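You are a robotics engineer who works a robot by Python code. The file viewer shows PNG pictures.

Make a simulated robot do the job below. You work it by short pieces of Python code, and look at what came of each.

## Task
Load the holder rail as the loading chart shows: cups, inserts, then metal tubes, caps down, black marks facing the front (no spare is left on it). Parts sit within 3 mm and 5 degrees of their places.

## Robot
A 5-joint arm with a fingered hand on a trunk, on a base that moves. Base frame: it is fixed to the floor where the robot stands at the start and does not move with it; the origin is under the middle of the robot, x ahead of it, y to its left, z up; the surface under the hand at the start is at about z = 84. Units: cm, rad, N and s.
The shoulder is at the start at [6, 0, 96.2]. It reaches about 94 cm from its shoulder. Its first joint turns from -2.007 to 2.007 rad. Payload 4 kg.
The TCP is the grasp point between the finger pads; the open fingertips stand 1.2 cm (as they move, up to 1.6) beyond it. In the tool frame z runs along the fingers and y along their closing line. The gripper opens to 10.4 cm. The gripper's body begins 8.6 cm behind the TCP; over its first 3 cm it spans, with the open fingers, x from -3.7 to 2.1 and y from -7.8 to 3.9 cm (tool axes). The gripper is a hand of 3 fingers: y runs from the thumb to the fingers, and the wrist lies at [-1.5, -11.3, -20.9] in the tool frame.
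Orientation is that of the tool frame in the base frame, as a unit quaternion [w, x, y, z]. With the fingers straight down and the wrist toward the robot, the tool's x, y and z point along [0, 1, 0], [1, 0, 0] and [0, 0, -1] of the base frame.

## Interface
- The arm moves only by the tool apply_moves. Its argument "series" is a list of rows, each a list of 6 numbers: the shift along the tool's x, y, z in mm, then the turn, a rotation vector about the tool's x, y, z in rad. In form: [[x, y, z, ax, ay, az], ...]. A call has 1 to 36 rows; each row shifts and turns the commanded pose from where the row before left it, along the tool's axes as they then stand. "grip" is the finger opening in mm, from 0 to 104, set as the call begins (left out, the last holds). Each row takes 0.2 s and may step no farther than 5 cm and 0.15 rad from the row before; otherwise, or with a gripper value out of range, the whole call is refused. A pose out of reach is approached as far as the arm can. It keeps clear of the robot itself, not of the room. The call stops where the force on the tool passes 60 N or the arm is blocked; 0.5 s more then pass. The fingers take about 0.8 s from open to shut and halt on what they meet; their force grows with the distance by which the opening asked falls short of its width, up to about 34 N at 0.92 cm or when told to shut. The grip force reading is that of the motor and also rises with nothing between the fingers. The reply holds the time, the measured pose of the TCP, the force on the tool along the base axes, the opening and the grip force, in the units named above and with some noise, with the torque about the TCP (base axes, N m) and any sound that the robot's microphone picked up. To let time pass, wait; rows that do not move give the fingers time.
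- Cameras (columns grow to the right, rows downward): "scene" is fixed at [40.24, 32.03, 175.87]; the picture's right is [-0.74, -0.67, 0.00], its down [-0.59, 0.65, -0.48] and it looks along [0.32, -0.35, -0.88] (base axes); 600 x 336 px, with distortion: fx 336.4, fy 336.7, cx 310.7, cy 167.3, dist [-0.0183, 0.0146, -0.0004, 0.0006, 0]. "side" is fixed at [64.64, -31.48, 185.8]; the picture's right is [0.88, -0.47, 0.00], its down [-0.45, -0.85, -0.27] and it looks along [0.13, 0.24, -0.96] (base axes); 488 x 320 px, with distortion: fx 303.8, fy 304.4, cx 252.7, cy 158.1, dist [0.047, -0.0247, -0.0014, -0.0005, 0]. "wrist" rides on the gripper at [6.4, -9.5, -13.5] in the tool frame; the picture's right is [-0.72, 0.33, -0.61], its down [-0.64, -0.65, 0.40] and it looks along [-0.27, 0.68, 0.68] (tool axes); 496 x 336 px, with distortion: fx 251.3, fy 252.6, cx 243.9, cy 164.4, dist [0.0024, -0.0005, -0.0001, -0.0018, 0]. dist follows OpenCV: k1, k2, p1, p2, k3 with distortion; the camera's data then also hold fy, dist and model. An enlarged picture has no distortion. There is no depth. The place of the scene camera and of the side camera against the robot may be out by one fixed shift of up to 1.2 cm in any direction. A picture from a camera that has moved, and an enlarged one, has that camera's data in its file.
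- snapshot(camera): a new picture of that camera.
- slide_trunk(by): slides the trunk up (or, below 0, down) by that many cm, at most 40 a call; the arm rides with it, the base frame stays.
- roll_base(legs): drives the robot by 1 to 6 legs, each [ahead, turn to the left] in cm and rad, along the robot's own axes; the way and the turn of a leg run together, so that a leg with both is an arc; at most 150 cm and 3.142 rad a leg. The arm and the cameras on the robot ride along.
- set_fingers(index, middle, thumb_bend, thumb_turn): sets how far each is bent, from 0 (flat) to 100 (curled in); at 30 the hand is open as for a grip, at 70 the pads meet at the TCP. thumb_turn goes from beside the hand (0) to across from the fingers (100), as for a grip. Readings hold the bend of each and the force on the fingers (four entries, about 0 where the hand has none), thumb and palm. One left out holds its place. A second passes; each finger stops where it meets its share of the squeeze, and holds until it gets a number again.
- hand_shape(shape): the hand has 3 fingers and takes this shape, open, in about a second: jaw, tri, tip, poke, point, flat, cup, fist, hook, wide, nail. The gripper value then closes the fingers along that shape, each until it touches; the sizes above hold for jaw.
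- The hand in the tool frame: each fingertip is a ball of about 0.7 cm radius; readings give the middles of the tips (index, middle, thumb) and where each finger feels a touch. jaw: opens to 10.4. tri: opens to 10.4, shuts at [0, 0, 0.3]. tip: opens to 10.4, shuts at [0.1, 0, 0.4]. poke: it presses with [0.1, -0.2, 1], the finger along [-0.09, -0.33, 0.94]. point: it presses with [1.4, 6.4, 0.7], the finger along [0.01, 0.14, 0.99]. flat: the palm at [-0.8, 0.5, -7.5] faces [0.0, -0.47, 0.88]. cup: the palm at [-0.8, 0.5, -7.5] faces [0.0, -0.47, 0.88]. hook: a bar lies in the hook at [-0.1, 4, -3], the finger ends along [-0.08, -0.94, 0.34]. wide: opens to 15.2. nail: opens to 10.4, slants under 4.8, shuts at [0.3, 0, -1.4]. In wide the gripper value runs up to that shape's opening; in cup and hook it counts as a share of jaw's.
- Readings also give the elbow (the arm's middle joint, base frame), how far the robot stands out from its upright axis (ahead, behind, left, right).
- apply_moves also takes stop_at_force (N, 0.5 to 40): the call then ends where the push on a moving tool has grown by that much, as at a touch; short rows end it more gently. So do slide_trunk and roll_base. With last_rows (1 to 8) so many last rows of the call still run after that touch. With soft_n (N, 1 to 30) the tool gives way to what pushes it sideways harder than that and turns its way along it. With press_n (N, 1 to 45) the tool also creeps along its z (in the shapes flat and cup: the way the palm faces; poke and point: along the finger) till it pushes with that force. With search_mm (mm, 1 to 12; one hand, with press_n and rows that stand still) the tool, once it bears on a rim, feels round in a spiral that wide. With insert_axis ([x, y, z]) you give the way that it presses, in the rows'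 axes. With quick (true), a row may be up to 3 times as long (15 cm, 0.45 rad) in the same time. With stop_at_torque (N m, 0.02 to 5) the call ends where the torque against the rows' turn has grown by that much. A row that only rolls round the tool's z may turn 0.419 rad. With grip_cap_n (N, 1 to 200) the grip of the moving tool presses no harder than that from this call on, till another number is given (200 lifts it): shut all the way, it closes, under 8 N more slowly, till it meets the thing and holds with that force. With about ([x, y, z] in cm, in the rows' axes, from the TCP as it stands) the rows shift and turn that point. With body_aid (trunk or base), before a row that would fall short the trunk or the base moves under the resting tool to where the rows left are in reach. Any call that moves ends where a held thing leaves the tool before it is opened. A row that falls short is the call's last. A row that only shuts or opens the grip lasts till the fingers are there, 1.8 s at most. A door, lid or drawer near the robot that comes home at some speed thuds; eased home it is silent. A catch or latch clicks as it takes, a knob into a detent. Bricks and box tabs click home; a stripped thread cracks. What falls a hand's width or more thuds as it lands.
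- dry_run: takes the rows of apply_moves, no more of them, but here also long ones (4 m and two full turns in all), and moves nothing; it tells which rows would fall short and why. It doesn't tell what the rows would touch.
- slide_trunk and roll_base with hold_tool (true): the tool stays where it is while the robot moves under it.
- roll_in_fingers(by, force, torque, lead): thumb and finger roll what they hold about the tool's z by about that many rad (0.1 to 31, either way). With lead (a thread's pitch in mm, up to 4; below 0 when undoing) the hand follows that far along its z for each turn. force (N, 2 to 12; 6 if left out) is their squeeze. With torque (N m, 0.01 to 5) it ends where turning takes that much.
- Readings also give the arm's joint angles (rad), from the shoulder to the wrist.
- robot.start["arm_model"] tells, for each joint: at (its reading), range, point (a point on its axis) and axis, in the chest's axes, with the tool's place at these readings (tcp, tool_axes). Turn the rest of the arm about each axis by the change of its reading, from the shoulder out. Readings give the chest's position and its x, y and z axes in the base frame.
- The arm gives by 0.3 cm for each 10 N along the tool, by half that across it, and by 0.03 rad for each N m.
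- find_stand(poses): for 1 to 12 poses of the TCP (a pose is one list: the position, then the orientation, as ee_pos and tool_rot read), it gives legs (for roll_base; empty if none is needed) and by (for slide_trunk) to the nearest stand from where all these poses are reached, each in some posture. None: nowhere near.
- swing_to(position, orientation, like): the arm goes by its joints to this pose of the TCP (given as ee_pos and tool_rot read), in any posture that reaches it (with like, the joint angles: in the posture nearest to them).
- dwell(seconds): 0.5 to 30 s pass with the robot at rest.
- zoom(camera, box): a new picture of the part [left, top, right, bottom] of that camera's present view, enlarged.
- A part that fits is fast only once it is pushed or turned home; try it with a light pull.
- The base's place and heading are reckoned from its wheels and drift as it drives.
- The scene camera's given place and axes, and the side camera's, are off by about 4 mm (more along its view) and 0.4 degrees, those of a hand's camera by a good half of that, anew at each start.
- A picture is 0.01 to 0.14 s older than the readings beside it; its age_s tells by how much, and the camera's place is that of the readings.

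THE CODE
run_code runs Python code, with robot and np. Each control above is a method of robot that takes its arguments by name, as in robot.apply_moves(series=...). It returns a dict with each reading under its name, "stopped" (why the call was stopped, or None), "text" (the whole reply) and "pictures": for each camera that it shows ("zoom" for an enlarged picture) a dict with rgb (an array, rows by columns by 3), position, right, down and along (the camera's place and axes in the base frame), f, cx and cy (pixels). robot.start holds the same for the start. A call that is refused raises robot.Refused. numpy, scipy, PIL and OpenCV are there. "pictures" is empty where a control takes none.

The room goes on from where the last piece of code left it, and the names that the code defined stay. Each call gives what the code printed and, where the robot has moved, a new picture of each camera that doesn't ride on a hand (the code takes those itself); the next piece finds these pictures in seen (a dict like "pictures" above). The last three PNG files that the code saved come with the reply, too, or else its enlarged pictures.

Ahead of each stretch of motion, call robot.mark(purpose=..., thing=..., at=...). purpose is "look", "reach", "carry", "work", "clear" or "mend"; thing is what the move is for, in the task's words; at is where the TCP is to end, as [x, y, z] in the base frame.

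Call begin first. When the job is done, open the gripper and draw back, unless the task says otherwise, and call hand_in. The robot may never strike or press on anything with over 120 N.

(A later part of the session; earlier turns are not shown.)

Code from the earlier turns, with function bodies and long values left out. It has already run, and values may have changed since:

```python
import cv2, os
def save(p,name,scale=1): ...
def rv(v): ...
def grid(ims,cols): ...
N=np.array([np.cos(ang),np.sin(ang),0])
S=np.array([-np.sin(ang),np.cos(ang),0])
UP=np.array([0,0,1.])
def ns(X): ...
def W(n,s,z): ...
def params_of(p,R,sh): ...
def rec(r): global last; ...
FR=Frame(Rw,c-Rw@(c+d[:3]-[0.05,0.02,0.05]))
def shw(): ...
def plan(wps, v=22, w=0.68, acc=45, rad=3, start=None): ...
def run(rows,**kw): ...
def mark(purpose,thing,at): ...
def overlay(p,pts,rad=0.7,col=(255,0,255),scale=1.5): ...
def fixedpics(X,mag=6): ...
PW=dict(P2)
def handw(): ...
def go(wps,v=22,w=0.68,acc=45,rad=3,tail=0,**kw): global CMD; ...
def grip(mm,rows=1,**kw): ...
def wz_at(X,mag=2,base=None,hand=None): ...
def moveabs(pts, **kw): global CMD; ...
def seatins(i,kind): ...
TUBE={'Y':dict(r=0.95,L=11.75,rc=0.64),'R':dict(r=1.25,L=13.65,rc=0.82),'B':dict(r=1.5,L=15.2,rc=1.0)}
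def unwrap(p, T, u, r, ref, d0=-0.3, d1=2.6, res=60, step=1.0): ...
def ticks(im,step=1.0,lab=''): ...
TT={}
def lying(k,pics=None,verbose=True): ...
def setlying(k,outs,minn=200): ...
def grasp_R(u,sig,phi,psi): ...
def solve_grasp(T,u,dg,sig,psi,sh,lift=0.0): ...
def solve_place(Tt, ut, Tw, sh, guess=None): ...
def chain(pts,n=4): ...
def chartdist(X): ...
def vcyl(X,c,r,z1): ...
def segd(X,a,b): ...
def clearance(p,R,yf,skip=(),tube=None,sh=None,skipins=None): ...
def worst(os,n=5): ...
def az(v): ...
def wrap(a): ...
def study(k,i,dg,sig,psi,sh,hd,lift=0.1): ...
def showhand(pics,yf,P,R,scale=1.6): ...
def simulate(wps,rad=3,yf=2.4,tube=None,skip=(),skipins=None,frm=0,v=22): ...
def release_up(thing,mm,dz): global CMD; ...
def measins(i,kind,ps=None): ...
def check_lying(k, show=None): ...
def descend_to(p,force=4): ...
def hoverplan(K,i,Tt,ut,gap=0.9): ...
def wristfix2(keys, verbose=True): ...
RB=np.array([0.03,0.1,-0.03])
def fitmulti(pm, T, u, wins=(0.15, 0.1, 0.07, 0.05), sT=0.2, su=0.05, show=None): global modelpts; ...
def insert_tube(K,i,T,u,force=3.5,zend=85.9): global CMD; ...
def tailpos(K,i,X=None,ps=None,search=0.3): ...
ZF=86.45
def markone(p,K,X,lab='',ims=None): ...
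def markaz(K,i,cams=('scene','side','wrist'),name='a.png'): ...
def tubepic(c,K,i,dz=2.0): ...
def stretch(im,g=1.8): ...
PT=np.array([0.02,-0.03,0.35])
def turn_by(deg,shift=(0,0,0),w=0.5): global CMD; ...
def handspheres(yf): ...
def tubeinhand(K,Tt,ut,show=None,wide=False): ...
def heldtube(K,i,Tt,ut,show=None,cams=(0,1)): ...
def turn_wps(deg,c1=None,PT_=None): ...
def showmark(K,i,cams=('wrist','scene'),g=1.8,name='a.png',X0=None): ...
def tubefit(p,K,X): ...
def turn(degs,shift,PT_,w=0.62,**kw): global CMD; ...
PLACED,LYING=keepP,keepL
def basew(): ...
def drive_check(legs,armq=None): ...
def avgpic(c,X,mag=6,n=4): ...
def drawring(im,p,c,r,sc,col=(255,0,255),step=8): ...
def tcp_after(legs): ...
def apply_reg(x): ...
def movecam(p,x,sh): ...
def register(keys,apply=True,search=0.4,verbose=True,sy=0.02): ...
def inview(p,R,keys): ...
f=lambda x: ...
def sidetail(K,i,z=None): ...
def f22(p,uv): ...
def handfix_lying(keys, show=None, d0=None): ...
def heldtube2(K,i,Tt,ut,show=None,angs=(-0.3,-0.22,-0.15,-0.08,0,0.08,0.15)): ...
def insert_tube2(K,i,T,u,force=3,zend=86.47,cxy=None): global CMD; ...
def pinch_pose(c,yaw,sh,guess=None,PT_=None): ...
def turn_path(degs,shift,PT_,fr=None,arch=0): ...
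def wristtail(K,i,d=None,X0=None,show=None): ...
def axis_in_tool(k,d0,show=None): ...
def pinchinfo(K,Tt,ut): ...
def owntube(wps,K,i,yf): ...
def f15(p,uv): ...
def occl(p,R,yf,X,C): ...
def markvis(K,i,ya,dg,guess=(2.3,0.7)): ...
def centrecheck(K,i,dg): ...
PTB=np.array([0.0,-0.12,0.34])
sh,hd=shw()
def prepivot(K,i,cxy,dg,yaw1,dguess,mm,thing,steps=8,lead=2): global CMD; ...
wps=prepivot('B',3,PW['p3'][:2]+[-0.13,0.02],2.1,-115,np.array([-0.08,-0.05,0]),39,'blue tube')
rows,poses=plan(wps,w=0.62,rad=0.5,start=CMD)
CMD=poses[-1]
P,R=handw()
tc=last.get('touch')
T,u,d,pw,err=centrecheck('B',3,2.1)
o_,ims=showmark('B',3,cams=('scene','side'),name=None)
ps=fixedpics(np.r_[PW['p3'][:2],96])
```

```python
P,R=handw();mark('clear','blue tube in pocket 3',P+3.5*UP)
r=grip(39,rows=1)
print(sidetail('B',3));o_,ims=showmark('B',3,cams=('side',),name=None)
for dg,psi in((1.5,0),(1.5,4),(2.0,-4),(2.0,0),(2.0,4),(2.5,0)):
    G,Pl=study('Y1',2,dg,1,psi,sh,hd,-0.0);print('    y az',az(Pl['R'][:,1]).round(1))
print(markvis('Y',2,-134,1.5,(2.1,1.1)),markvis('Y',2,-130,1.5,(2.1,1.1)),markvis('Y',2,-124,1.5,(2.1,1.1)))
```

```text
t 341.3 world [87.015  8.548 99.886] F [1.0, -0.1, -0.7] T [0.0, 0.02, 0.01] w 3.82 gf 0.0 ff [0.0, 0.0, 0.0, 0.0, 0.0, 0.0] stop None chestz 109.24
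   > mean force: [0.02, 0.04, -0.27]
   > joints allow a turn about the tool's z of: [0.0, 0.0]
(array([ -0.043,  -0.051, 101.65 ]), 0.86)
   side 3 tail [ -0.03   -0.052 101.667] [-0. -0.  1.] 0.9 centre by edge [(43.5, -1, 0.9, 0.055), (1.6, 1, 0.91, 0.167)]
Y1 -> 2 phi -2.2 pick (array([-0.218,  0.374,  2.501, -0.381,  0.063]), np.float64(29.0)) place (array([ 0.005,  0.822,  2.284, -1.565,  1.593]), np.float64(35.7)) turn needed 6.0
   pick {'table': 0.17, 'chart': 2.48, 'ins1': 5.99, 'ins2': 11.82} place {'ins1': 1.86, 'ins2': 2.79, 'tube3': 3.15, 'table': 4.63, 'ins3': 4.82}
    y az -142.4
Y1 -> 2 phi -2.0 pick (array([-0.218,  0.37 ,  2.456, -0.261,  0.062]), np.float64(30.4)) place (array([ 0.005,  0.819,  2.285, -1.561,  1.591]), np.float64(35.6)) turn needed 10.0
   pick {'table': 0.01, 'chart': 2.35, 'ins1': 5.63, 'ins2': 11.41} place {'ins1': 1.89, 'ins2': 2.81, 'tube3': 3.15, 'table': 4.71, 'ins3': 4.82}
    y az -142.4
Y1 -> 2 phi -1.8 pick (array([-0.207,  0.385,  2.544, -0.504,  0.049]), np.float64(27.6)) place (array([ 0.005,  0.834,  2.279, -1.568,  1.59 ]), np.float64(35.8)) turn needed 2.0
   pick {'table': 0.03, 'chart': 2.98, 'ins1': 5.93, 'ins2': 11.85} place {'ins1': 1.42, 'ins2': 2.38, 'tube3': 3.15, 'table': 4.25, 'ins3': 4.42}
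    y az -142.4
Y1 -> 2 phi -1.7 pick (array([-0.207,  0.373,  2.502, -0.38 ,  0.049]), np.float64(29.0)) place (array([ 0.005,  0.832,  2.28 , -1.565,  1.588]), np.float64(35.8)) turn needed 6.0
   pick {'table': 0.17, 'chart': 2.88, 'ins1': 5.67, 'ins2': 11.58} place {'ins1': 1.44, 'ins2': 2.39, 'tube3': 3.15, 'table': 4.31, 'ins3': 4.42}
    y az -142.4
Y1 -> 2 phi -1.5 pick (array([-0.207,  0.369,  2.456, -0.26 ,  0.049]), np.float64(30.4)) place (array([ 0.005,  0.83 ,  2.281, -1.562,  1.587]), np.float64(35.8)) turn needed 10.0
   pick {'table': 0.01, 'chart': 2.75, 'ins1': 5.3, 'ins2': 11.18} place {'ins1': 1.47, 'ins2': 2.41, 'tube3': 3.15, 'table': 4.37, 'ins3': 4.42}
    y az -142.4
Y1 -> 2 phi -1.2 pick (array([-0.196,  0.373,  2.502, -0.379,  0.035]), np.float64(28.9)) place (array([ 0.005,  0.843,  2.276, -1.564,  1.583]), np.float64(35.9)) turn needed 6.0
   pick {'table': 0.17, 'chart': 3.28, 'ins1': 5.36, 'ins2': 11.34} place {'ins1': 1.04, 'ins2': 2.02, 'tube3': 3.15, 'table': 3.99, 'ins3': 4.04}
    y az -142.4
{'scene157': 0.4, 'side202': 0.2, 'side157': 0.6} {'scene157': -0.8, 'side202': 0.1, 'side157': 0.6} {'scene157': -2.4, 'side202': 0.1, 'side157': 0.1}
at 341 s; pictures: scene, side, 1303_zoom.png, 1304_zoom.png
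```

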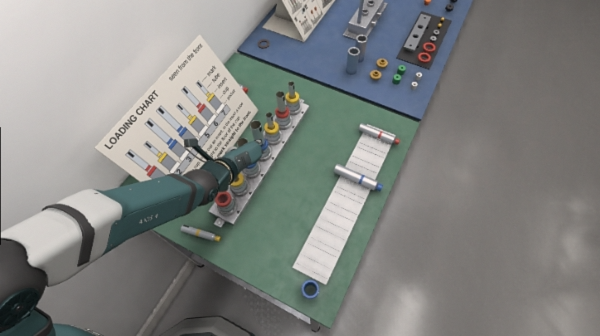

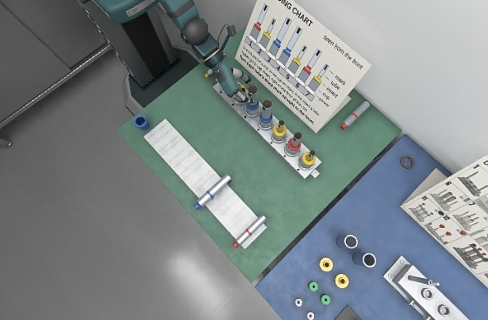

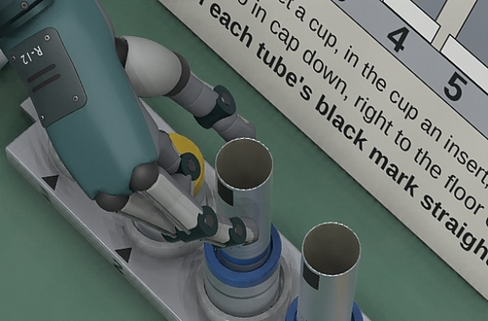

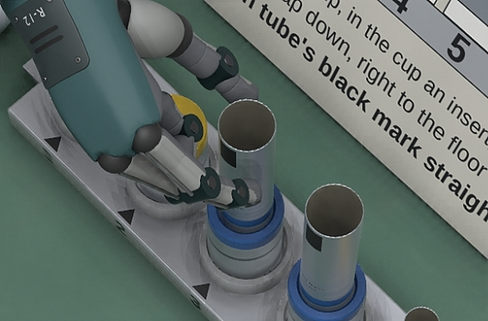

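```python
P,R=handw();mark('work','blue tube in pocket 3',P)
r=grip(0,rows=1,grip_cap_n=3.5)
o_,ims=showmark('B',3,cams=('side',),name=None)
e=[x for x in o_['side'] if x[1]==1][0][0]+0.9;print('mark now',e)
if 1.0<e<6:
    r=turn([-e-1.6,-e],(0,0,0),PTB,w=0.5)
    o_,ims=showmark('B',3,cams=('side',),name=None)
```

```text
t 342.4 world [87.015  8.548 99.886] F [0.5, 0.8, -0.9] T [-0.03, 0.04, 0.02] w 2.6 gf 3.3 ff [3.1, 0.1, 0.1, 0.0, 2.9, 0.1] stop None chestz 109.24
   > mean force: [0.12, -0.12, 0.04]
   > touch: [[0.06, 1.45, 0.4], -, [0.04, -1.43, 0.32]]
   > joints allow a turn about the tool's z of: [0.0, 0.0]
   side 3 tail [ -0.068  -0.123 101.663] [ 0.002 -0.011  1.   ] 0.89 centre by edge [(1.5, -1, 0.37, 0.03), (1.4, 1, 0.92, 0.107)]
mark now 2.3
t 344.7 world [86.955  8.674 99.686] F [-0.2, -0.3, 0.7] T [-0.02, 0.01, 0.04] w 2.43 gf 3.5 ff [3.8, 0.0, 0.0, 0.0, 3.8, 0.0] stop None chestz 109.24
   > touch: [[0.0, 1.49, 0.43], -, [0.06, -1.57, 0.28]]
   > joints allow a turn about the tool's z of: [0.0, 0.0]
   side 3 tail [  0.034  -0.124 101.669] [ 0.009 -0.001  1.   ] 0.86 centre by edge [(1.8, -1, 0.39, 0.047), (-0.1, 1, 0.91, 0.14)]
at 345 s; pictures: scene, side, 1307_zoom.png, 1309_zoom.png
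```

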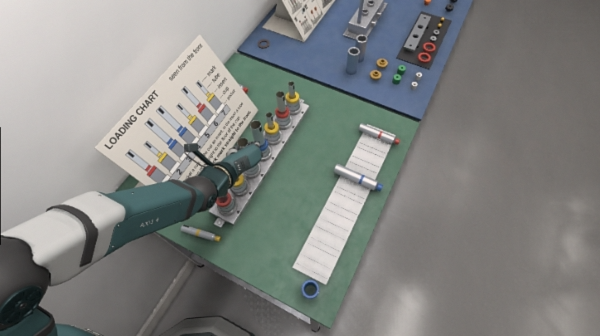

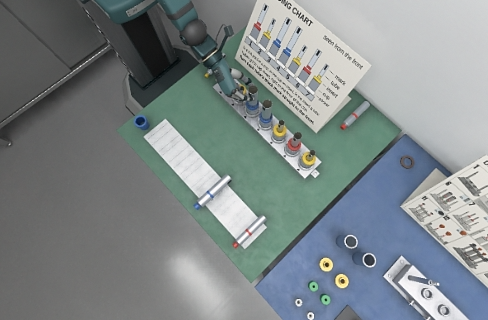

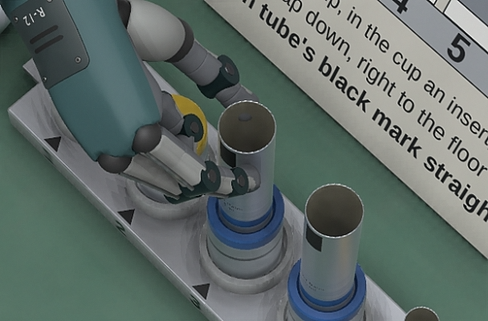

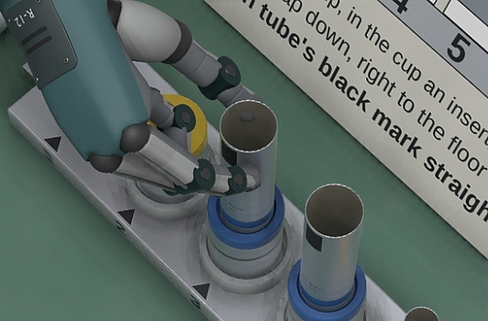

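```python
P,R=handw();th0,ro0,_=params_of(P,R,sh);mark('clear','blue tube in pocket 3',P+3.5*UP)
r=grip(38,rows=1)
print(sidetail('B',3));o_,ims=showmark('B',3,cams=('side',),name=None)
k='Y1';dg=1.7;G=solve_grasp(TT[k]['T'],TT[k]['u'],dg,1,np.radians(-1),sh,-0.03)
dpre=np.array([-0.25,0.0,0.0])
wps=[(P+4.5*UP+1.0*S,th0,ro0),(W(89.5,4,103),0.3*th0+0.7*G['th'],0.3*ro0+0.7*G['ro']),(G['p']-dpre+9*UP,G['th'],G['ro']),(G['p']-dpre+2.0*UP,G['th'],G['ro'])]
rows=simulate(wps,rad=[2.0,7,5],yf=2.6,frm=2)
print(robot.dry_run(series=rows)['text'][:300])
```

```text
t 345.9 world [86.945  8.673 99.666] F [-0.5, 0.4, 0.0] T [-0.01, 0.0, -0.03] w 3.66 gf 0.1 ff [0.1, 0.1, 0.1, 0.1, 0.0, 0.1] stop None chestz 109.24
   > mean force: [0.11, -0.27, 0.33]
   > joints allow a turn about the tool's z of: [0.0, 0.0]
(array([ -0.11 ,  -0.143, 101.65 ]), 0.89)
   side 3 tail [ -0.093  -0.142 101.668] [ 0.001 -0.     1.   ] 0.87 centre by edge [(1.5, -1, 0.37, 0.032), (0.0, 1, 0.9, 0.12)]
rows 15 max step 35.0 0.13 {'tube3': 1.02, 'Y1': 1.41, 'table': 2.11, 'chart': 3.25, 'tube4': 4.55, 'ins1': 6.07}
every row is in reach
fingertips at the last pose, as now bent (base frame): [[81.6, 28.1, 87.0], [79.5, 30.6, 92.1], [79.6, 33.0, 87.0]]
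at 346 s; pictures: scene, side, 1312_zoom.png, 1313_zoom.png
```

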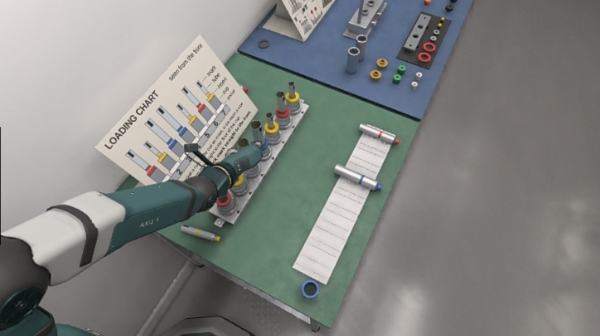

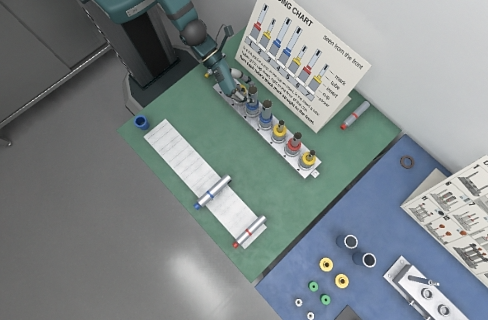

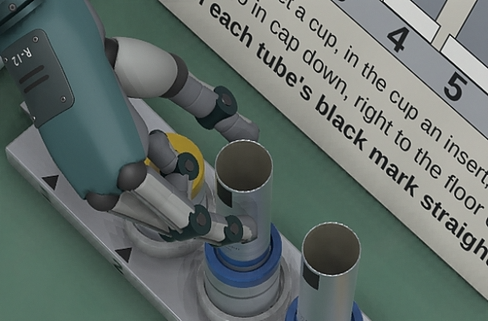

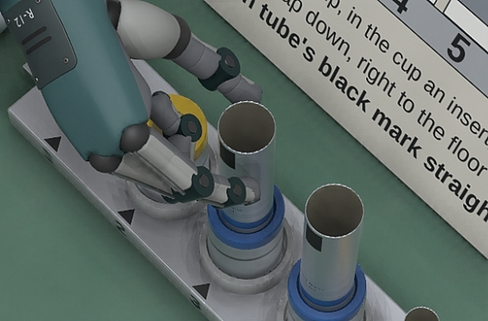

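```python
wps[0]=(P+5.0*UP,th0,ro0)
rows=simulate(wps,rad=[2.2,7,5],yf=2.6,frm=2)
mark('reach','yellow tube',G['p'])
r=go(wps,rad=[2.2,7,5])
sv=[];d=handfix_lying(['Y1'],sv,d0=dpre);print('hand shift',d,'meas-cmd',FR.w(last['ee_pos'])-handw()[0]-RB)
P,R=handw();tp=np.array([P+d+R@np.array(t) for t in last['fingertips']])[[0,2]]
ps=fixedpics(P-1.5*UP)
save(grid([overlay(p,tp,rad=0.7,scale=1.5) for p in ps]+sv,2),'a.png')
for K,i in(('B',3),('B',4)):
    print(i,tailpos(K,i)[0]-np.r_[PW['p%d'%i][:2],0]);showmark(K,i,cams=('scene','side'),name=None)
```

```text
rows 15 max step 35.2 0.131 {'tube3': 1.28, 'Y1': 1.41, 'table': 2.11, 'chart': 3.25, 'tube4': 3.86, 'ins1': 6.07}
t 349.3 world [87.486 33.324 87.246] F [0.0, 0.4, -0.2] T [0.0, -0.03, -0.05] w 3.66 gf 0.0 ff [0.1, 0.0, 0.1, 0.0, 0.0, 0.1] stop None chestz 109.24
   > joints allow a turn about the tool's z of: [0.0, 0.0]
   Y1 [-0.113 -0.028  0.008] along view 0.005 [112]
hand shift [-0.139  0.025 -0.011] meas-cmd [ 0.05  -0.102  0.017]
3 [ -0.077  -0.058 101.479]
   scene 3 tail [ -0.155  -0.013 101.672] [-0.002  0.002  1.   ] 0.91 centre by edge [(2.2, -1, 0.92, 0.095), (0.7, 1, 0.4, 0.039)]
   side 3 tail [ -0.112  -0.129 101.657] [ 0.    -0.001  1.   ] 0.88 centre by edge [(3.0, -1, 0.39, 0.038), (1.0, 1, 0.91, 0.116)]
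4 [ -0.085   0.104 101.486]
   scene 4 tail [ -0.169   0.176 101.671] [-0.001  0.003  1.   ] 0.87 centre by edge [(2.2, -1, 0.88, 0.093), (0.2, 1, 0.33, 0.031)]
   side 4 tail [ -0.125   0.058 101.667] [0. 0. 1.] 0.9 centre by edge [(1.3, -1, 0.46, 0.063), (-0.1, 1, 0.95, 0.101)]
at 349 s; pictures: scene, side, a.png
```

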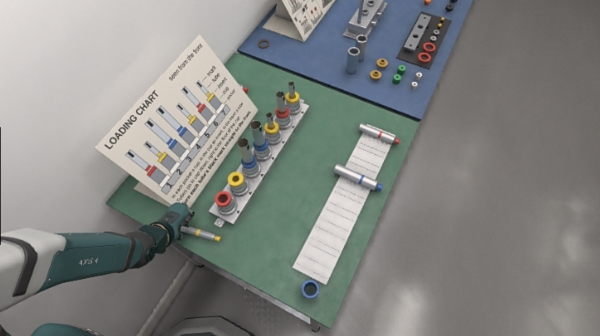

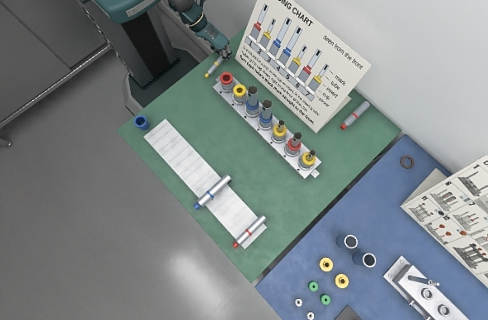

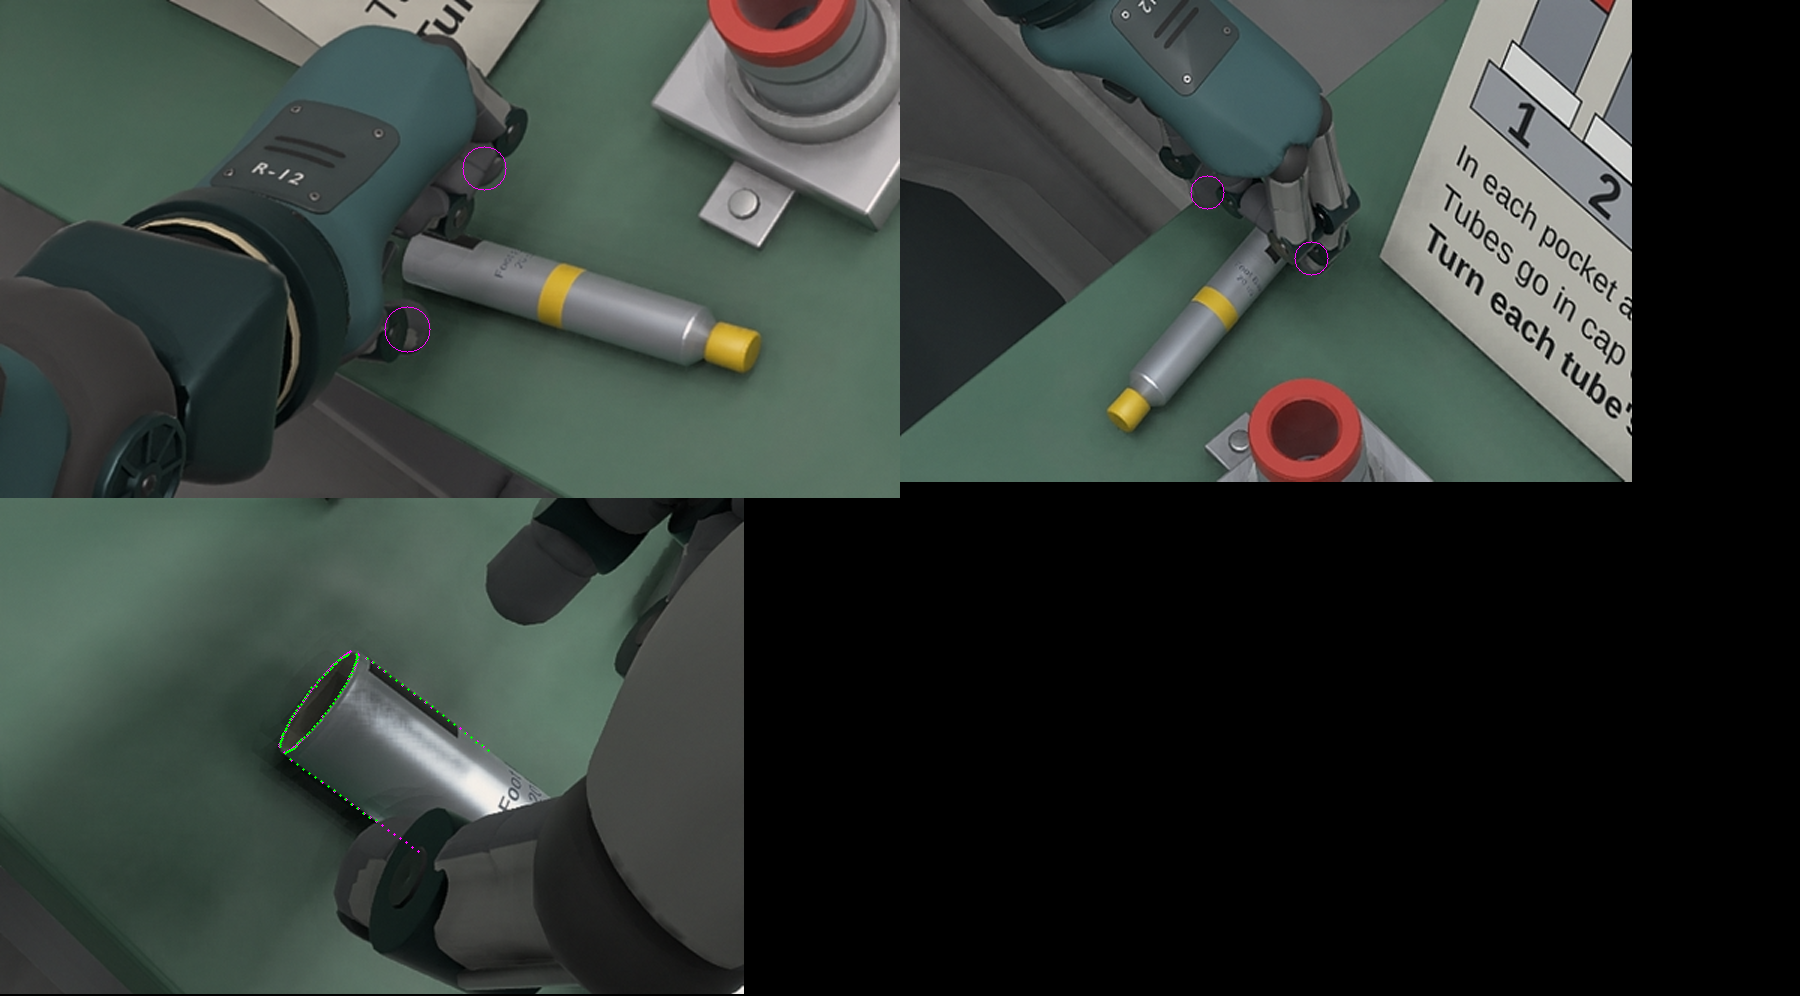

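```python
P,_=handw();p=G['p']-d+0.08*G['R'][:,1]+0.03*UP
r=moveabs(list(np.linspace(P,p,5)[1:]),stop_at_force=2.0,grip=28)
sv=[];d2,Tt0,ut0=axis_in_tool(k,d,sv);print(last['fingertips']);save(grid(sv,1),'a.png')
```

```text
t 350.5 world [87.437 33.301 85.296] F [0.2, 0.2, -0.6] T [0.0, -0.01, -0.05] w 3.0 gf 0.1 ff [0.0, 0.1, 0.1, 0.1, 0.1, 0.1] stop None chestz 109.24
   > joints allow a turn about the tool's z of: [0.0, 0.0]
   Y1 [-0.051 -0.093 -0.046] along view 0.091 [112]
shift [-0.087  0.085 -0.009] axis point in tool [ 0.02  -0.079  0.353] off across (+ = tube beyond the tips) 0.003 y -0.08 dg 1.63
[[0.0, 2.09, 0.42], [-0.86, -0.26, -4.7], [0.02, -2.16, 0.29]]
at 351 s; pictures: scene, side, a.png
```

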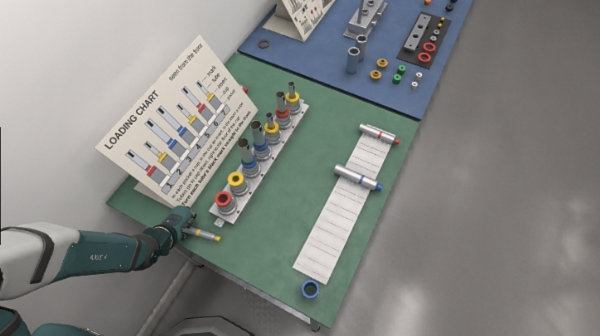

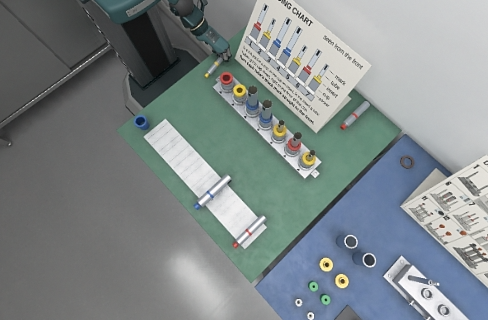

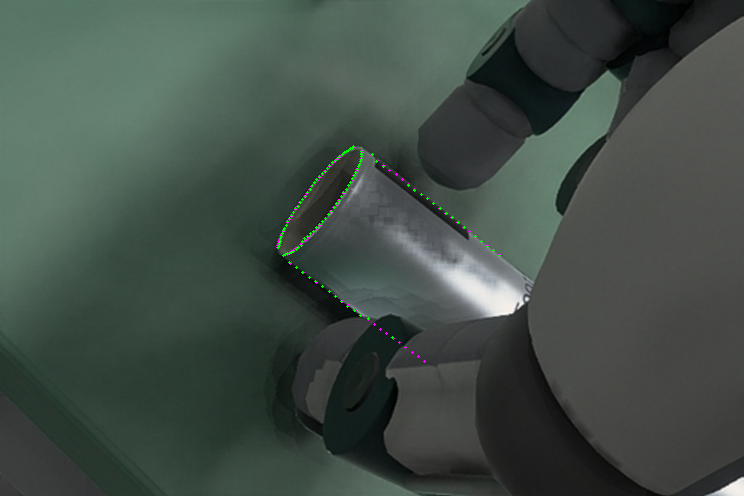

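```python
P,R=handw();r=moveabs([P-0.06*UP]*6,grip=0,grip_cap_n=5);print(last['fingertips'])
sv=[];Tt,ut,n_=tubeinhand('Y',Tt0,ut0,show=sv);print(n_);cB=pinchinfo('Y',Tt,ut)
H=hoverplan('Y',2,Tt,rv(np.array([0,0.04,0]))@ut,gap=1.1);P,R=handw();th0,ro0,_=params_of(P,R,sh);H['p']=H['p']-np.array([-0.15,0.0,0])
wps=[(P+10*UP-0.7*N,th0,ro0),(W(87.5,3,106.5),0.35*th0+0.65*H['th'],0.35*ro0+0.65*H['ro']),(H['p']+2.0*UP,H['th'],H['ro']),(H['p'],H['th'],H['ro'])]
rows=simulate(wps,rad=[6,6,1.8],yf=1.6,tube=(Tt,ut,'Y'),skip=('Y1',),frm=2)
rows=simulate(wps,rad=[6,6,1.8],yf=1.6,tube=(Tt,rv(np.array([0,0.2,0]))@ut,'Y'),skip=('Y1',),frm=2)
print(robot.dry_run(series=rows)['text'][:100])
save(grid(sv,1),'a.png')
```

```text
t 352.7 world [87.408 33.288 85.306] F [0.4, -0.5, 0.1] T [0.01, 0.01, -0.02] w 1.69 gf 5.1 ff [3.9, 0.0, 0.0, 0.1, 3.9, 0.0] stop None chestz 109.24
   > mean force: [0.05, -0.04, 0.0]
   > touch: [[0.11, 1.06, 0.48], -, [0.0, -0.78, 0.26]]
   > joints allow a turn about the tool's z of: [0.0, 0.0]
[[0.1, 1.54, 0.43], [-0.85, -0.23, -5.64], [0.0, -1.39, 0.18]]
[167]
Tt [1.661 0.14  0.618] ut [0.998 0.004 0.055] axis pt [0.037 0.134 0.529] off across 0.225 ball line [0.034 0.996 0.085] dg 1.63
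WARN reach [78.657 27.98  99.013] [-0.129 -0.045  2.574 -0.248  0.381] 26.6
WARN reach [ 78.281  27.264 100.203] [-0.108 -0.063  2.598 -0.317  0.485] 25.9
WARN reach [ 77.901  26.539 101.407] [-0.089 -0.074  2.619 -0.391  0.591] 25.2
WARN reach [ 77.517  25.806 102.625] [-0.071 -0.079  2.638 -0.47   0.697] 24.6
WARN reach [ 77.128  25.065 103.857] [-0.054 -0.077  2.655 -0.554  0.806] 24.0
WARN reach [ 76.742  24.297 105.084] [-0.038 -0.066  2.667 -0.644  0.915] 23.6
WARN reach [ 76.498  23.161 105.95 ] [-0.025 -0.022  2.666 -0.754  1.026] 23.7
WARN reach [ 76.471  21.472 106.263] [-0.015  0.065  2.643 -0.886  1.138] 24.4
WARN reach [ 76.653  19.257 106.043] [-0.009  0.187  2.595 -1.029  1.252] 26.0
rows 19 max step 42.1 0.134 {'held-ins2': 0.84, 'held-ins1': 3.36, 'tube3': 3.83, 'held-ins3': 4.01, 'held-tube3': 4.09, 'held-table': 5.02}
WARN reach [78.657 27.98  99.013] [-0.129 -0.045  2.574 -0.248  0.381] 26.6
WARN reach [ 78.281  27.264 100.203] [-0.108 -0.063  2.598 -0.317  0.485] 25.9
WARN reach [ 77.901  26.539 101.407] [-0.089 -0.074  2.619 -0.391  0.591] 25.2
WARN reach [ 77.517  25.806 102.625] [-0.071 -0.079  2.638 -0.47   0.697] 24.6
WARN reach [ 77.128  25.065 103.857] [-0.054 -0.077  2.655 -0.554  0.806] 24.0
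WARN reach [ 76.742  24.297 105.084] [-0.038 -0.066  2.667 -0.644  0.915] 23.6
WARN reach [ 76.498  23.161 105.95 ] [-0.025 -0.022  2.666 -0.754  1.026] 23.7
WARN reach [ 76.471  21.472 106.263] [-0.015  0.065  2.643 -0.886  1.138] 24.4
WARN reach [ 76.653  19.257 106.043] [-0.009  0.187  2.595 -1.029  1.252] 26.0
rows 19 max step 42.1 0.134 {'held-ins2': 0.97, 'held-ins3': 2.68, 'held-tube3': 2.78, 'held-table': 3.0, 'held-ins1': 3.29, 'tube3': 3.83}
would fall short: row 7, 8, 9, 10, 11, 12, 13, 14, 15, 16, 17, 18 (row 7: joint 3 at its end (1 is a
at 353 s; pictures: scene, side, a.png
```

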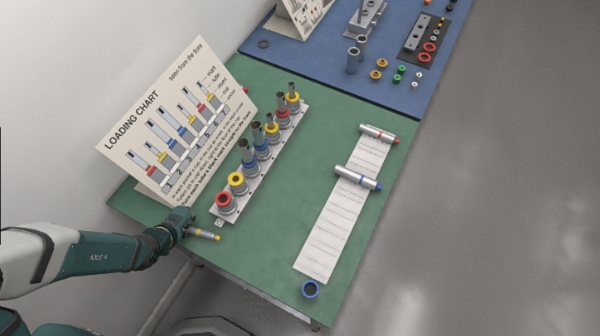

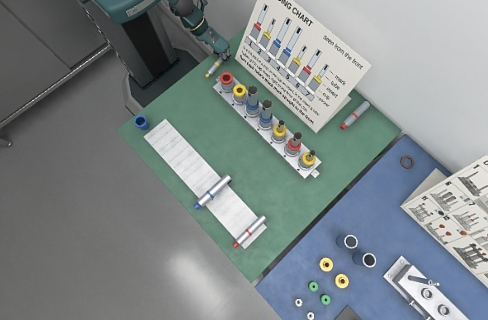

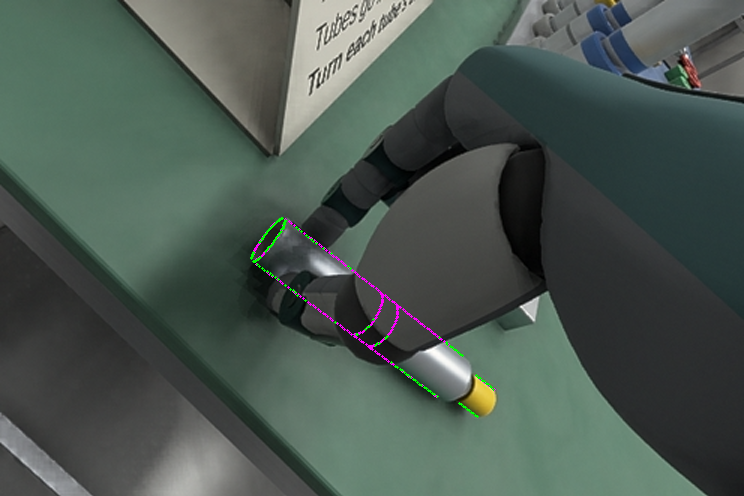

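```python
Tt=Tt-np.array([-0.04,0.08,0.11]);print(th0,ro0,H['th'],H['ro'],ns(H['p']))
wps=[(P+11*UP-1.2*N-0.8*S,th0,ro0),(W(87,-1.0,107),2.25,1.0),(H['p']+2.2*UP,H['th']+0.1,H['ro']-0.08),(H['p'],H['th'],H['ro'])]
rad=[6,6,2.0]
rows=simulate(wps,rad=rad,yf=1.6,tube=(Tt,ut,'Y'),skip=('Y1',),frm=2)
rows=simulate(wps,rad=rad,yf=1.6,tube=(Tt,rv(np.array([0,0.2,0]))@ut,'Y'),skip=('Y1',),frm=2)
print(robot.dry_run(series=rows)['text'][:100])
```

```text
2.4775466901102305 0.05703067275901914 1.5566807856304805 1.5765361530327233 [ 86.38   -7.697 103.109]
rows 20 max step 41.3 0.133 {'held-ins2': 0.88, 'held-ins1': 3.34, 'tube3': 3.83, 'held-ins3': 4.15, 'held-tube3': 4.23, 'held-table': 5.02}
rows 20 max step 41.3 0.133 {'held-ins2': 1.01, 'held-ins3': 2.81, 'held-tube3': 2.91, 'held-table': 3.03, 'held-ins1': 3.65, 'tube3': 3.83}
every row is in reach
fingertips at the last pose, as now bent (base frame): [[76.6, 11.4, 103.3], [
at 353 s; pictures: scene, side
```

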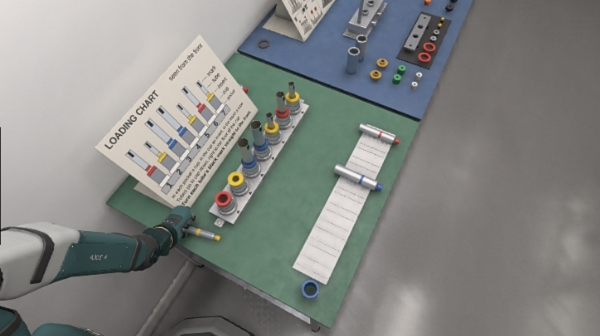

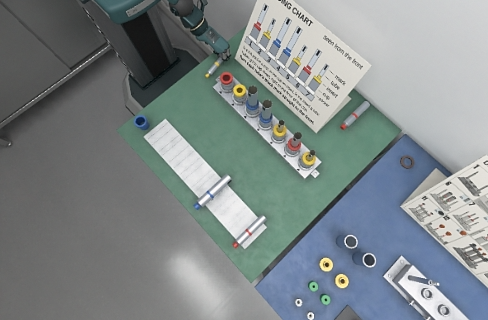

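```python
mark('carry','yellow tube',H['p']-6.7*UP)
r=go(wps,rad=rad,v=19,acc=35)
print(last['fingertips'])
if not r['stopped']:
    LYING.remove('Y1')
    sv=[];T,u,d=heldtube2('Y',2,Tt,ut,show=sv,angs=(-0.04,0,0.04,0.08,0.12,0.18))
    P,R=handw();pinchinfo('Y',R.T@(T-P-d),R.T@u)
    save(grid(sv,2),'a.png')
```

```text
t 357.4 world [ 85.441  15.444 103.286] F [-0.2, 0.4, 0.6] T [-0.03, -0.01, 0.01] w 1.7 gf 5.4 ff [3.5, 0.1, 0.0, 0.1, 3.5, 0.1] stop None chestz 109.25
   > touch: [[0.05, 1.04, 0.52], -, [-0.06, -0.78, 0.25]]
   > joints allow a turn about the tool's z of: [0.175, -0.175]
[[0.1, 1.54, 0.43], [-0.89, -0.32, -5.68], [0.0, -1.39, 0.18]]
   ring i2 [-0.068 -0.096 -0.091] [205]
   ring i3 [-0.017 -0.136 -0.05 ] [60]
   ring i4 [ 0.055  0.024 -0.02 ] [26]
   tail tri [ 85.711  15.065 105.072] 0.01
    -0.04 [ 85.756  15.008 105.028] [ 0.076 -0.034  0.997] [160, 200, 178]
    0 [ 85.768  15.033 105.03 ] [ 0.051 -0.011  0.999] [175, 177, 186]
    0.04 [ 85.745  15.112 105.037] [-0.027  0.034  0.999] [175, 237, 276]
    0.08 [ 85.746  15.122 105.031] [-0.027  0.036  0.999] [194, 250, 284]
    0.12 [ 85.741  15.123 105.036] [-0.028  0.036  0.999] [181, 246, 287]
    0.18 [ 85.748  15.064 105.146] [-0.082  0.047  0.996] [155, 172, 116]
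  camshift [ 0.153 -0.037  0.238] 1 all [ 85.744  15.13  105.029] [-0.027  0.038  0.999] [192, 249, 292] cap off [ 0.477 -0.263  1.362] ut [ 1.   -0.01 -0.03]
Tt [1.677 0.059 0.378] ut [ 1.   -0.01 -0.03] axis pt [0.054 0.075 0.426] off across 0.121 ball line [0.034 0.996 0.085] dg 1.62
at 357 s; pictures: scene, side, a.png
```

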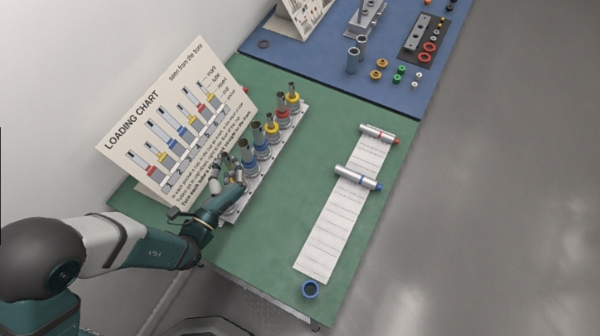

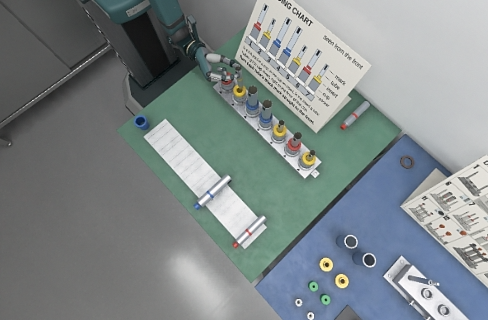

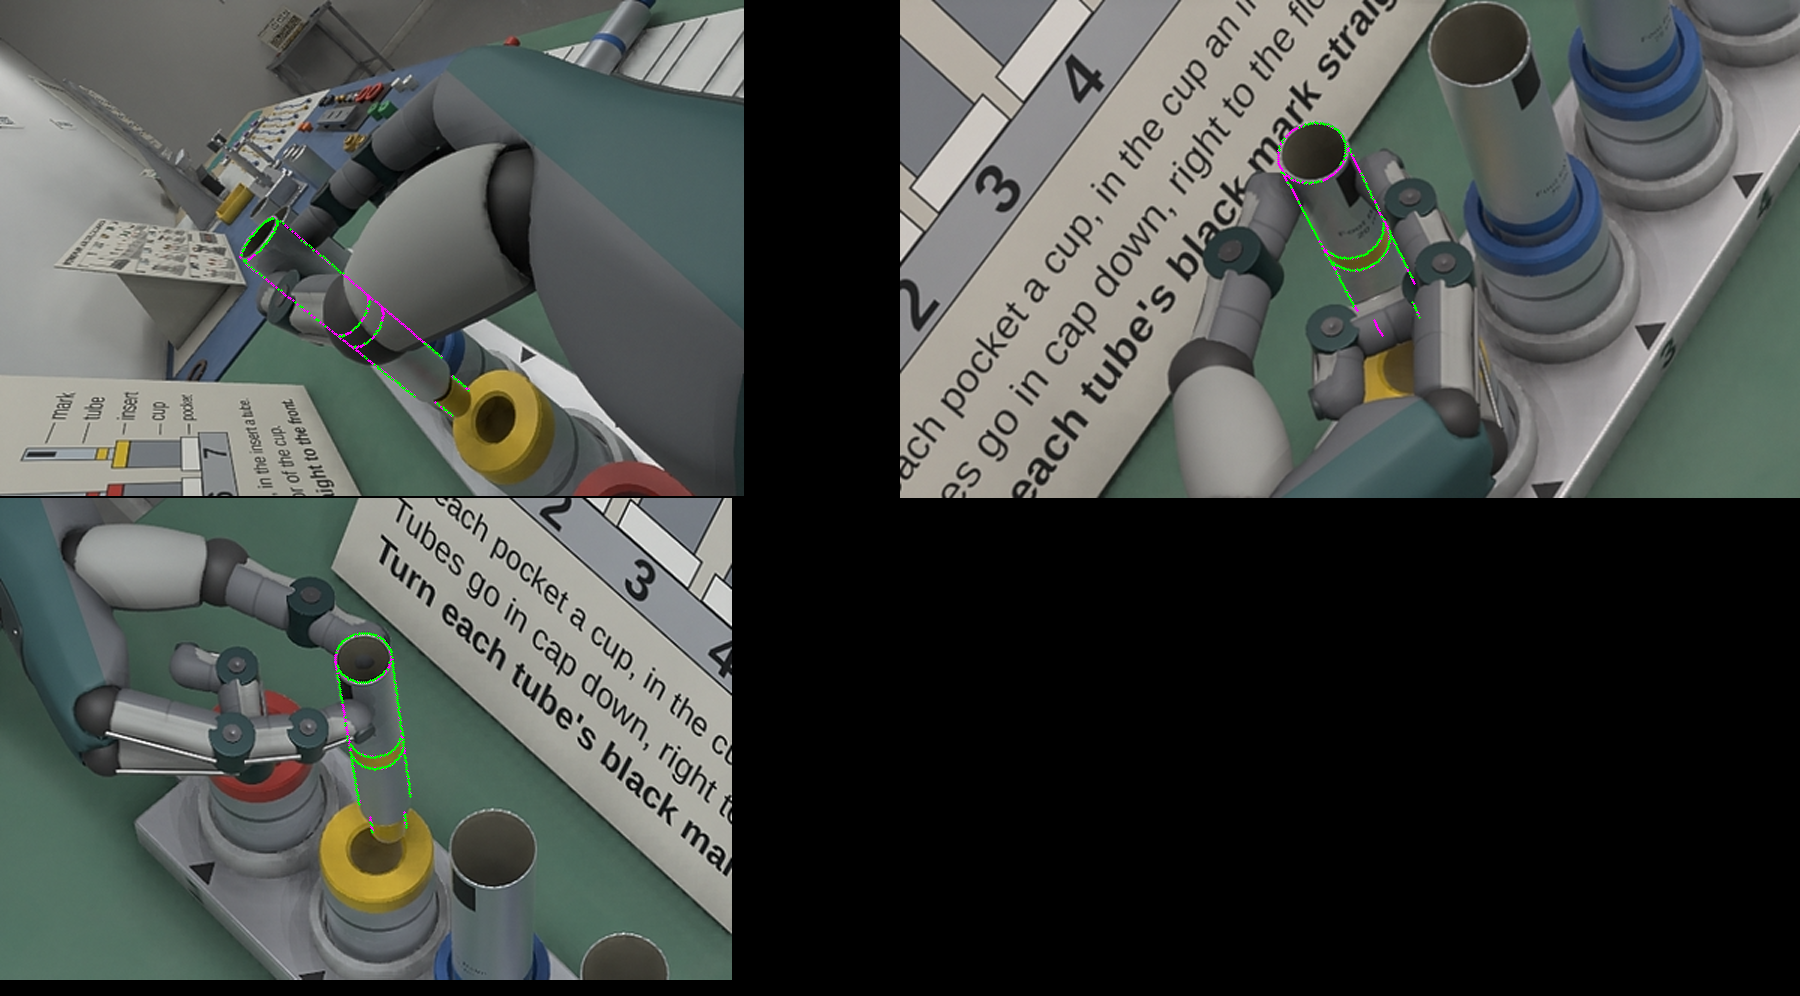

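```python
Tt,ut=insert_tube2('Y',2,T,u,zend=86.47)
print(tailpos('Y',2,search=0.5)[0]-np.r_[PW['p2'][:2],0],last['fingertips'])
o_,ims=showmark('Y',2,cams=('scene','side'),name=None);save(grid([im[:260] for im in ims],1),'b.png')
ps=fixedpics(np.r_[PW['p2'][:2],94.5])
save(grid([cv2.resize(p['rgb'],None,fx=1.5,fy=1.5) for p in ps],2),'a.png')
```

```text
{'ins1': 2.16, 'ins2': 2.84, 'tube3': 3.47, 'ins3': 4.72}
t 359.4 world [ 85.079  15.458 101.016] F [0.7, 0.6, 0.3] T [0.01, 0.0, -0.03] w 0.26 gf 0.0 ff [0.0, 0.1, 0.0, 0.0, 0.1, 0.0] stop stopped in row 8: the held thing left the tool; the commanded pose is now the measured one chestz 109.24
   > joints allow a turn about the tool's z of: [0.175, 0.0]
   > stopped in row 8: the held thing left the tool; the commanded pose is now the measured one
cap end z about 91.26116651683125 y az -142.47091999166514
[ 0.11  0.03 98.05] [[0.1, 0.94, 0.45], [-0.95, -0.45, -4.72], [0.08, -0.92, 0.34]]
   scene 2 tail [-0.281  0.481 98.054] [-0.006  0.055  0.998] 0.14 centre by edge [(28.6, -1, 0.79, 0.016), (-59.0, 1, 0.99, 0.046)]
   side 2 tail [-0.172 -0.189 98.015] [-0.028  0.024  0.999] 0.16 centre by edge [(127.4, -1, 0.63, 0.019), (71.5, 1, 0.77, 0.009)]
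at 359 s; pictures: scene, side, b.png, a.png
```

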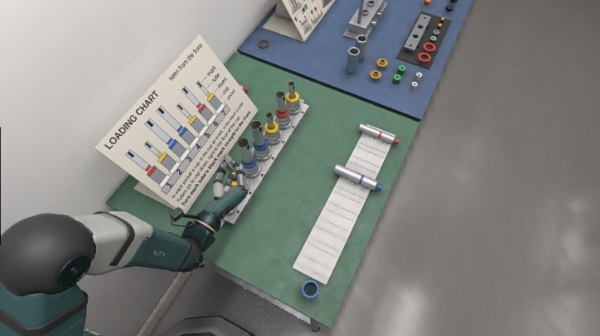

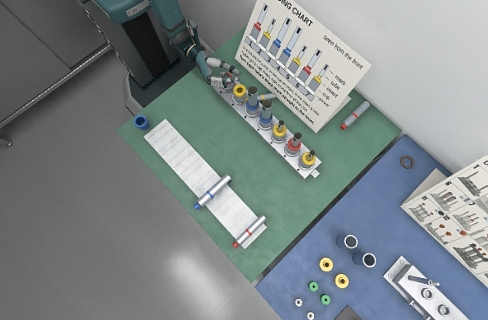

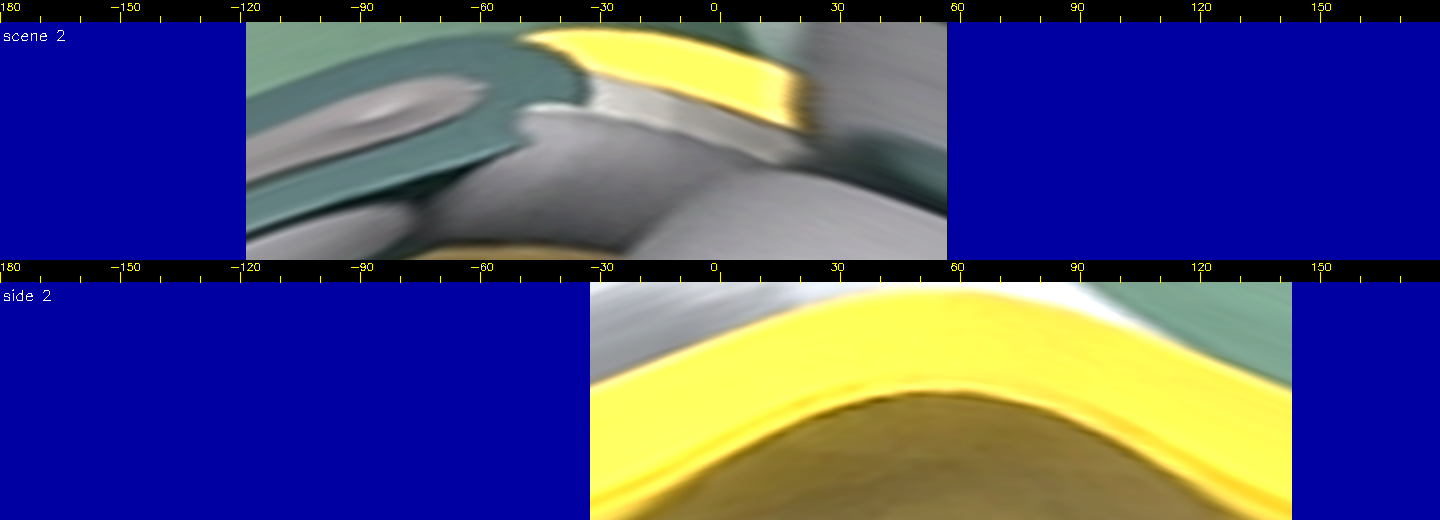

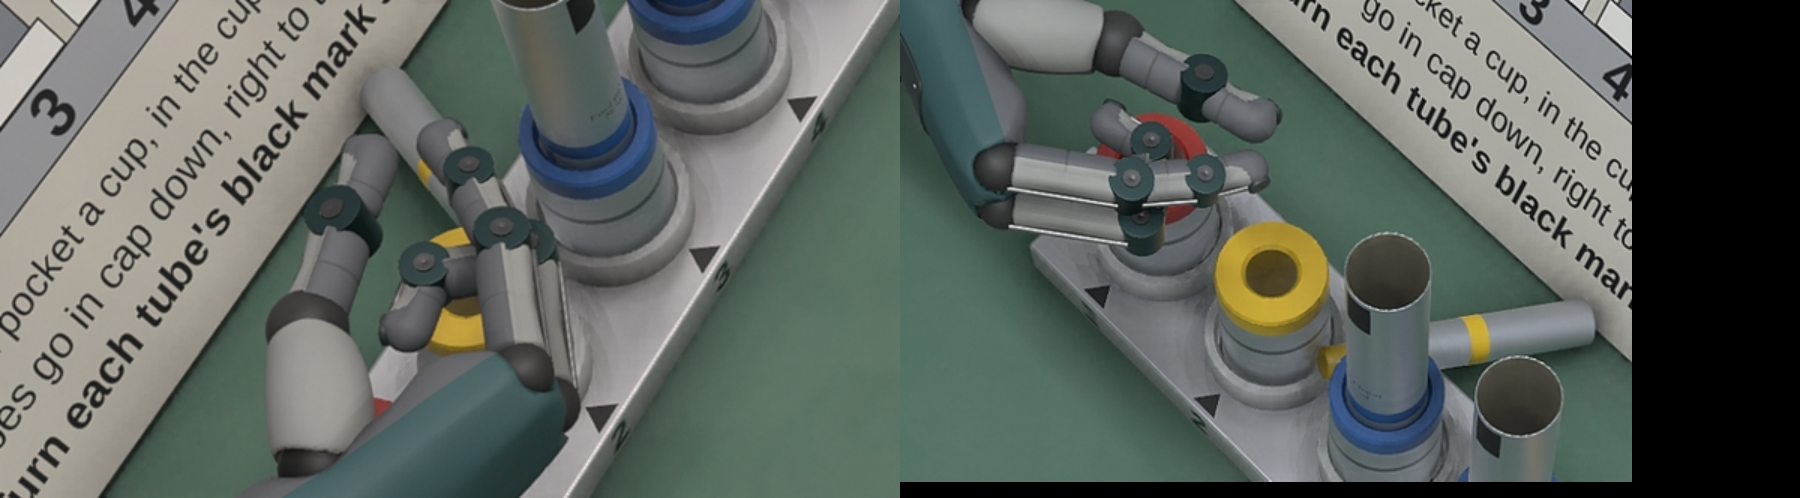

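```python
print(last['text'][-400:])
X0=W(92,-15,86)
ps=[avgpic(c,X0,6,3) for c in('scene','side')]
save(cv2.resize(ps[0]['rgb'],None,fx=2.2,fy=2.2,interpolation=cv2.INTER_CUBIC),'a.png');save(cv2.resize(ps[1]['rgb'],None,fx=2.2,fy=2.2,interpolation=cv2.INTER_CUBIC),'b.png')
pw=wz_at(X0,1.5);save(cv2.resize(pw['rgb'],None,fx=2,fy=2),'c.png')
for K,i in(('B',3),('B',4),('Y',5)):
    print(i,tailpos(K,i)[0]-np.r_[PW['p%d'%i][:2],0]);showmark(K,i,cams=('scene','side'),name=None)
```

```text
.57]
joints allow a turn about the tool's z of: [0.175, 0.0]
trunk travel left (down, up): [-60.5, 38.5]
robot x, y, heading: [60.78, 72.3, -1.36]
stands out: [63.6, 28.6, 32.6, 32.6]
chest position: [60.93, 72.29, 109.24]
chest axes: [[0.2096, -0.9778, 0.0002], [0.9778, 0.2096, -0.0001], [0.0, 0.0002, 1.0]]
stopped in row 8: the held thing left the tool; the commanded pose is now the measured one
3 [ -0.076  -0.058 101.478]
   scene 3 tail [ -0.157  -0.01  101.676] [-0.002  0.002  1.   ] 0.89 centre by edge [(2.4, -1, 0.92, 0.095), (0.7, 1, 0.4, 0.039)]
   side 3 tail [ -0.092  -0.143 101.669] [ 0.002 -0.001  1.   ] 0.87 centre by edge [(1.3, -1, 0.36, 0.03), (-0.0, 1, 0.9, 0.109)]
4 [ -0.085   0.103 101.485]
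   scene 4 tail [ -0.168   0.175 101.669] [-0.001  0.002  1.   ] 0.81 centre by edge [(2.2, -1, 0.88, 0.093), (0.2, 1, 0.33, 0.03)]
   side 4 tail [ -0.124   0.056 101.665] [ 0.001 -0.     1.   ] 0.89 centre by edge [(1.1, -1, 0.46, 0.062), (-0.2, 1, 0.94, 0.099)]
5 [ 0.043  0.122 97.981]
   scene 5 tail [ 0.016  0.16  98.066] [ 0.006 -0.003  1.   ] 0.71 centre by edge [(2.0, -1, 0.85, 0.056), (-1.9, 1, 0.3, 0.015)]
   side 5 tail [ 0.035  0.116 98.06 ] [0.004 0.007 1.   ] 0.78 centre by edge [(1.3, -1, 0.59, 0.037), (-1.7, 1, 0.98, 0.074)]
at 359 s; pictures: a.png, b.png, c.png
```

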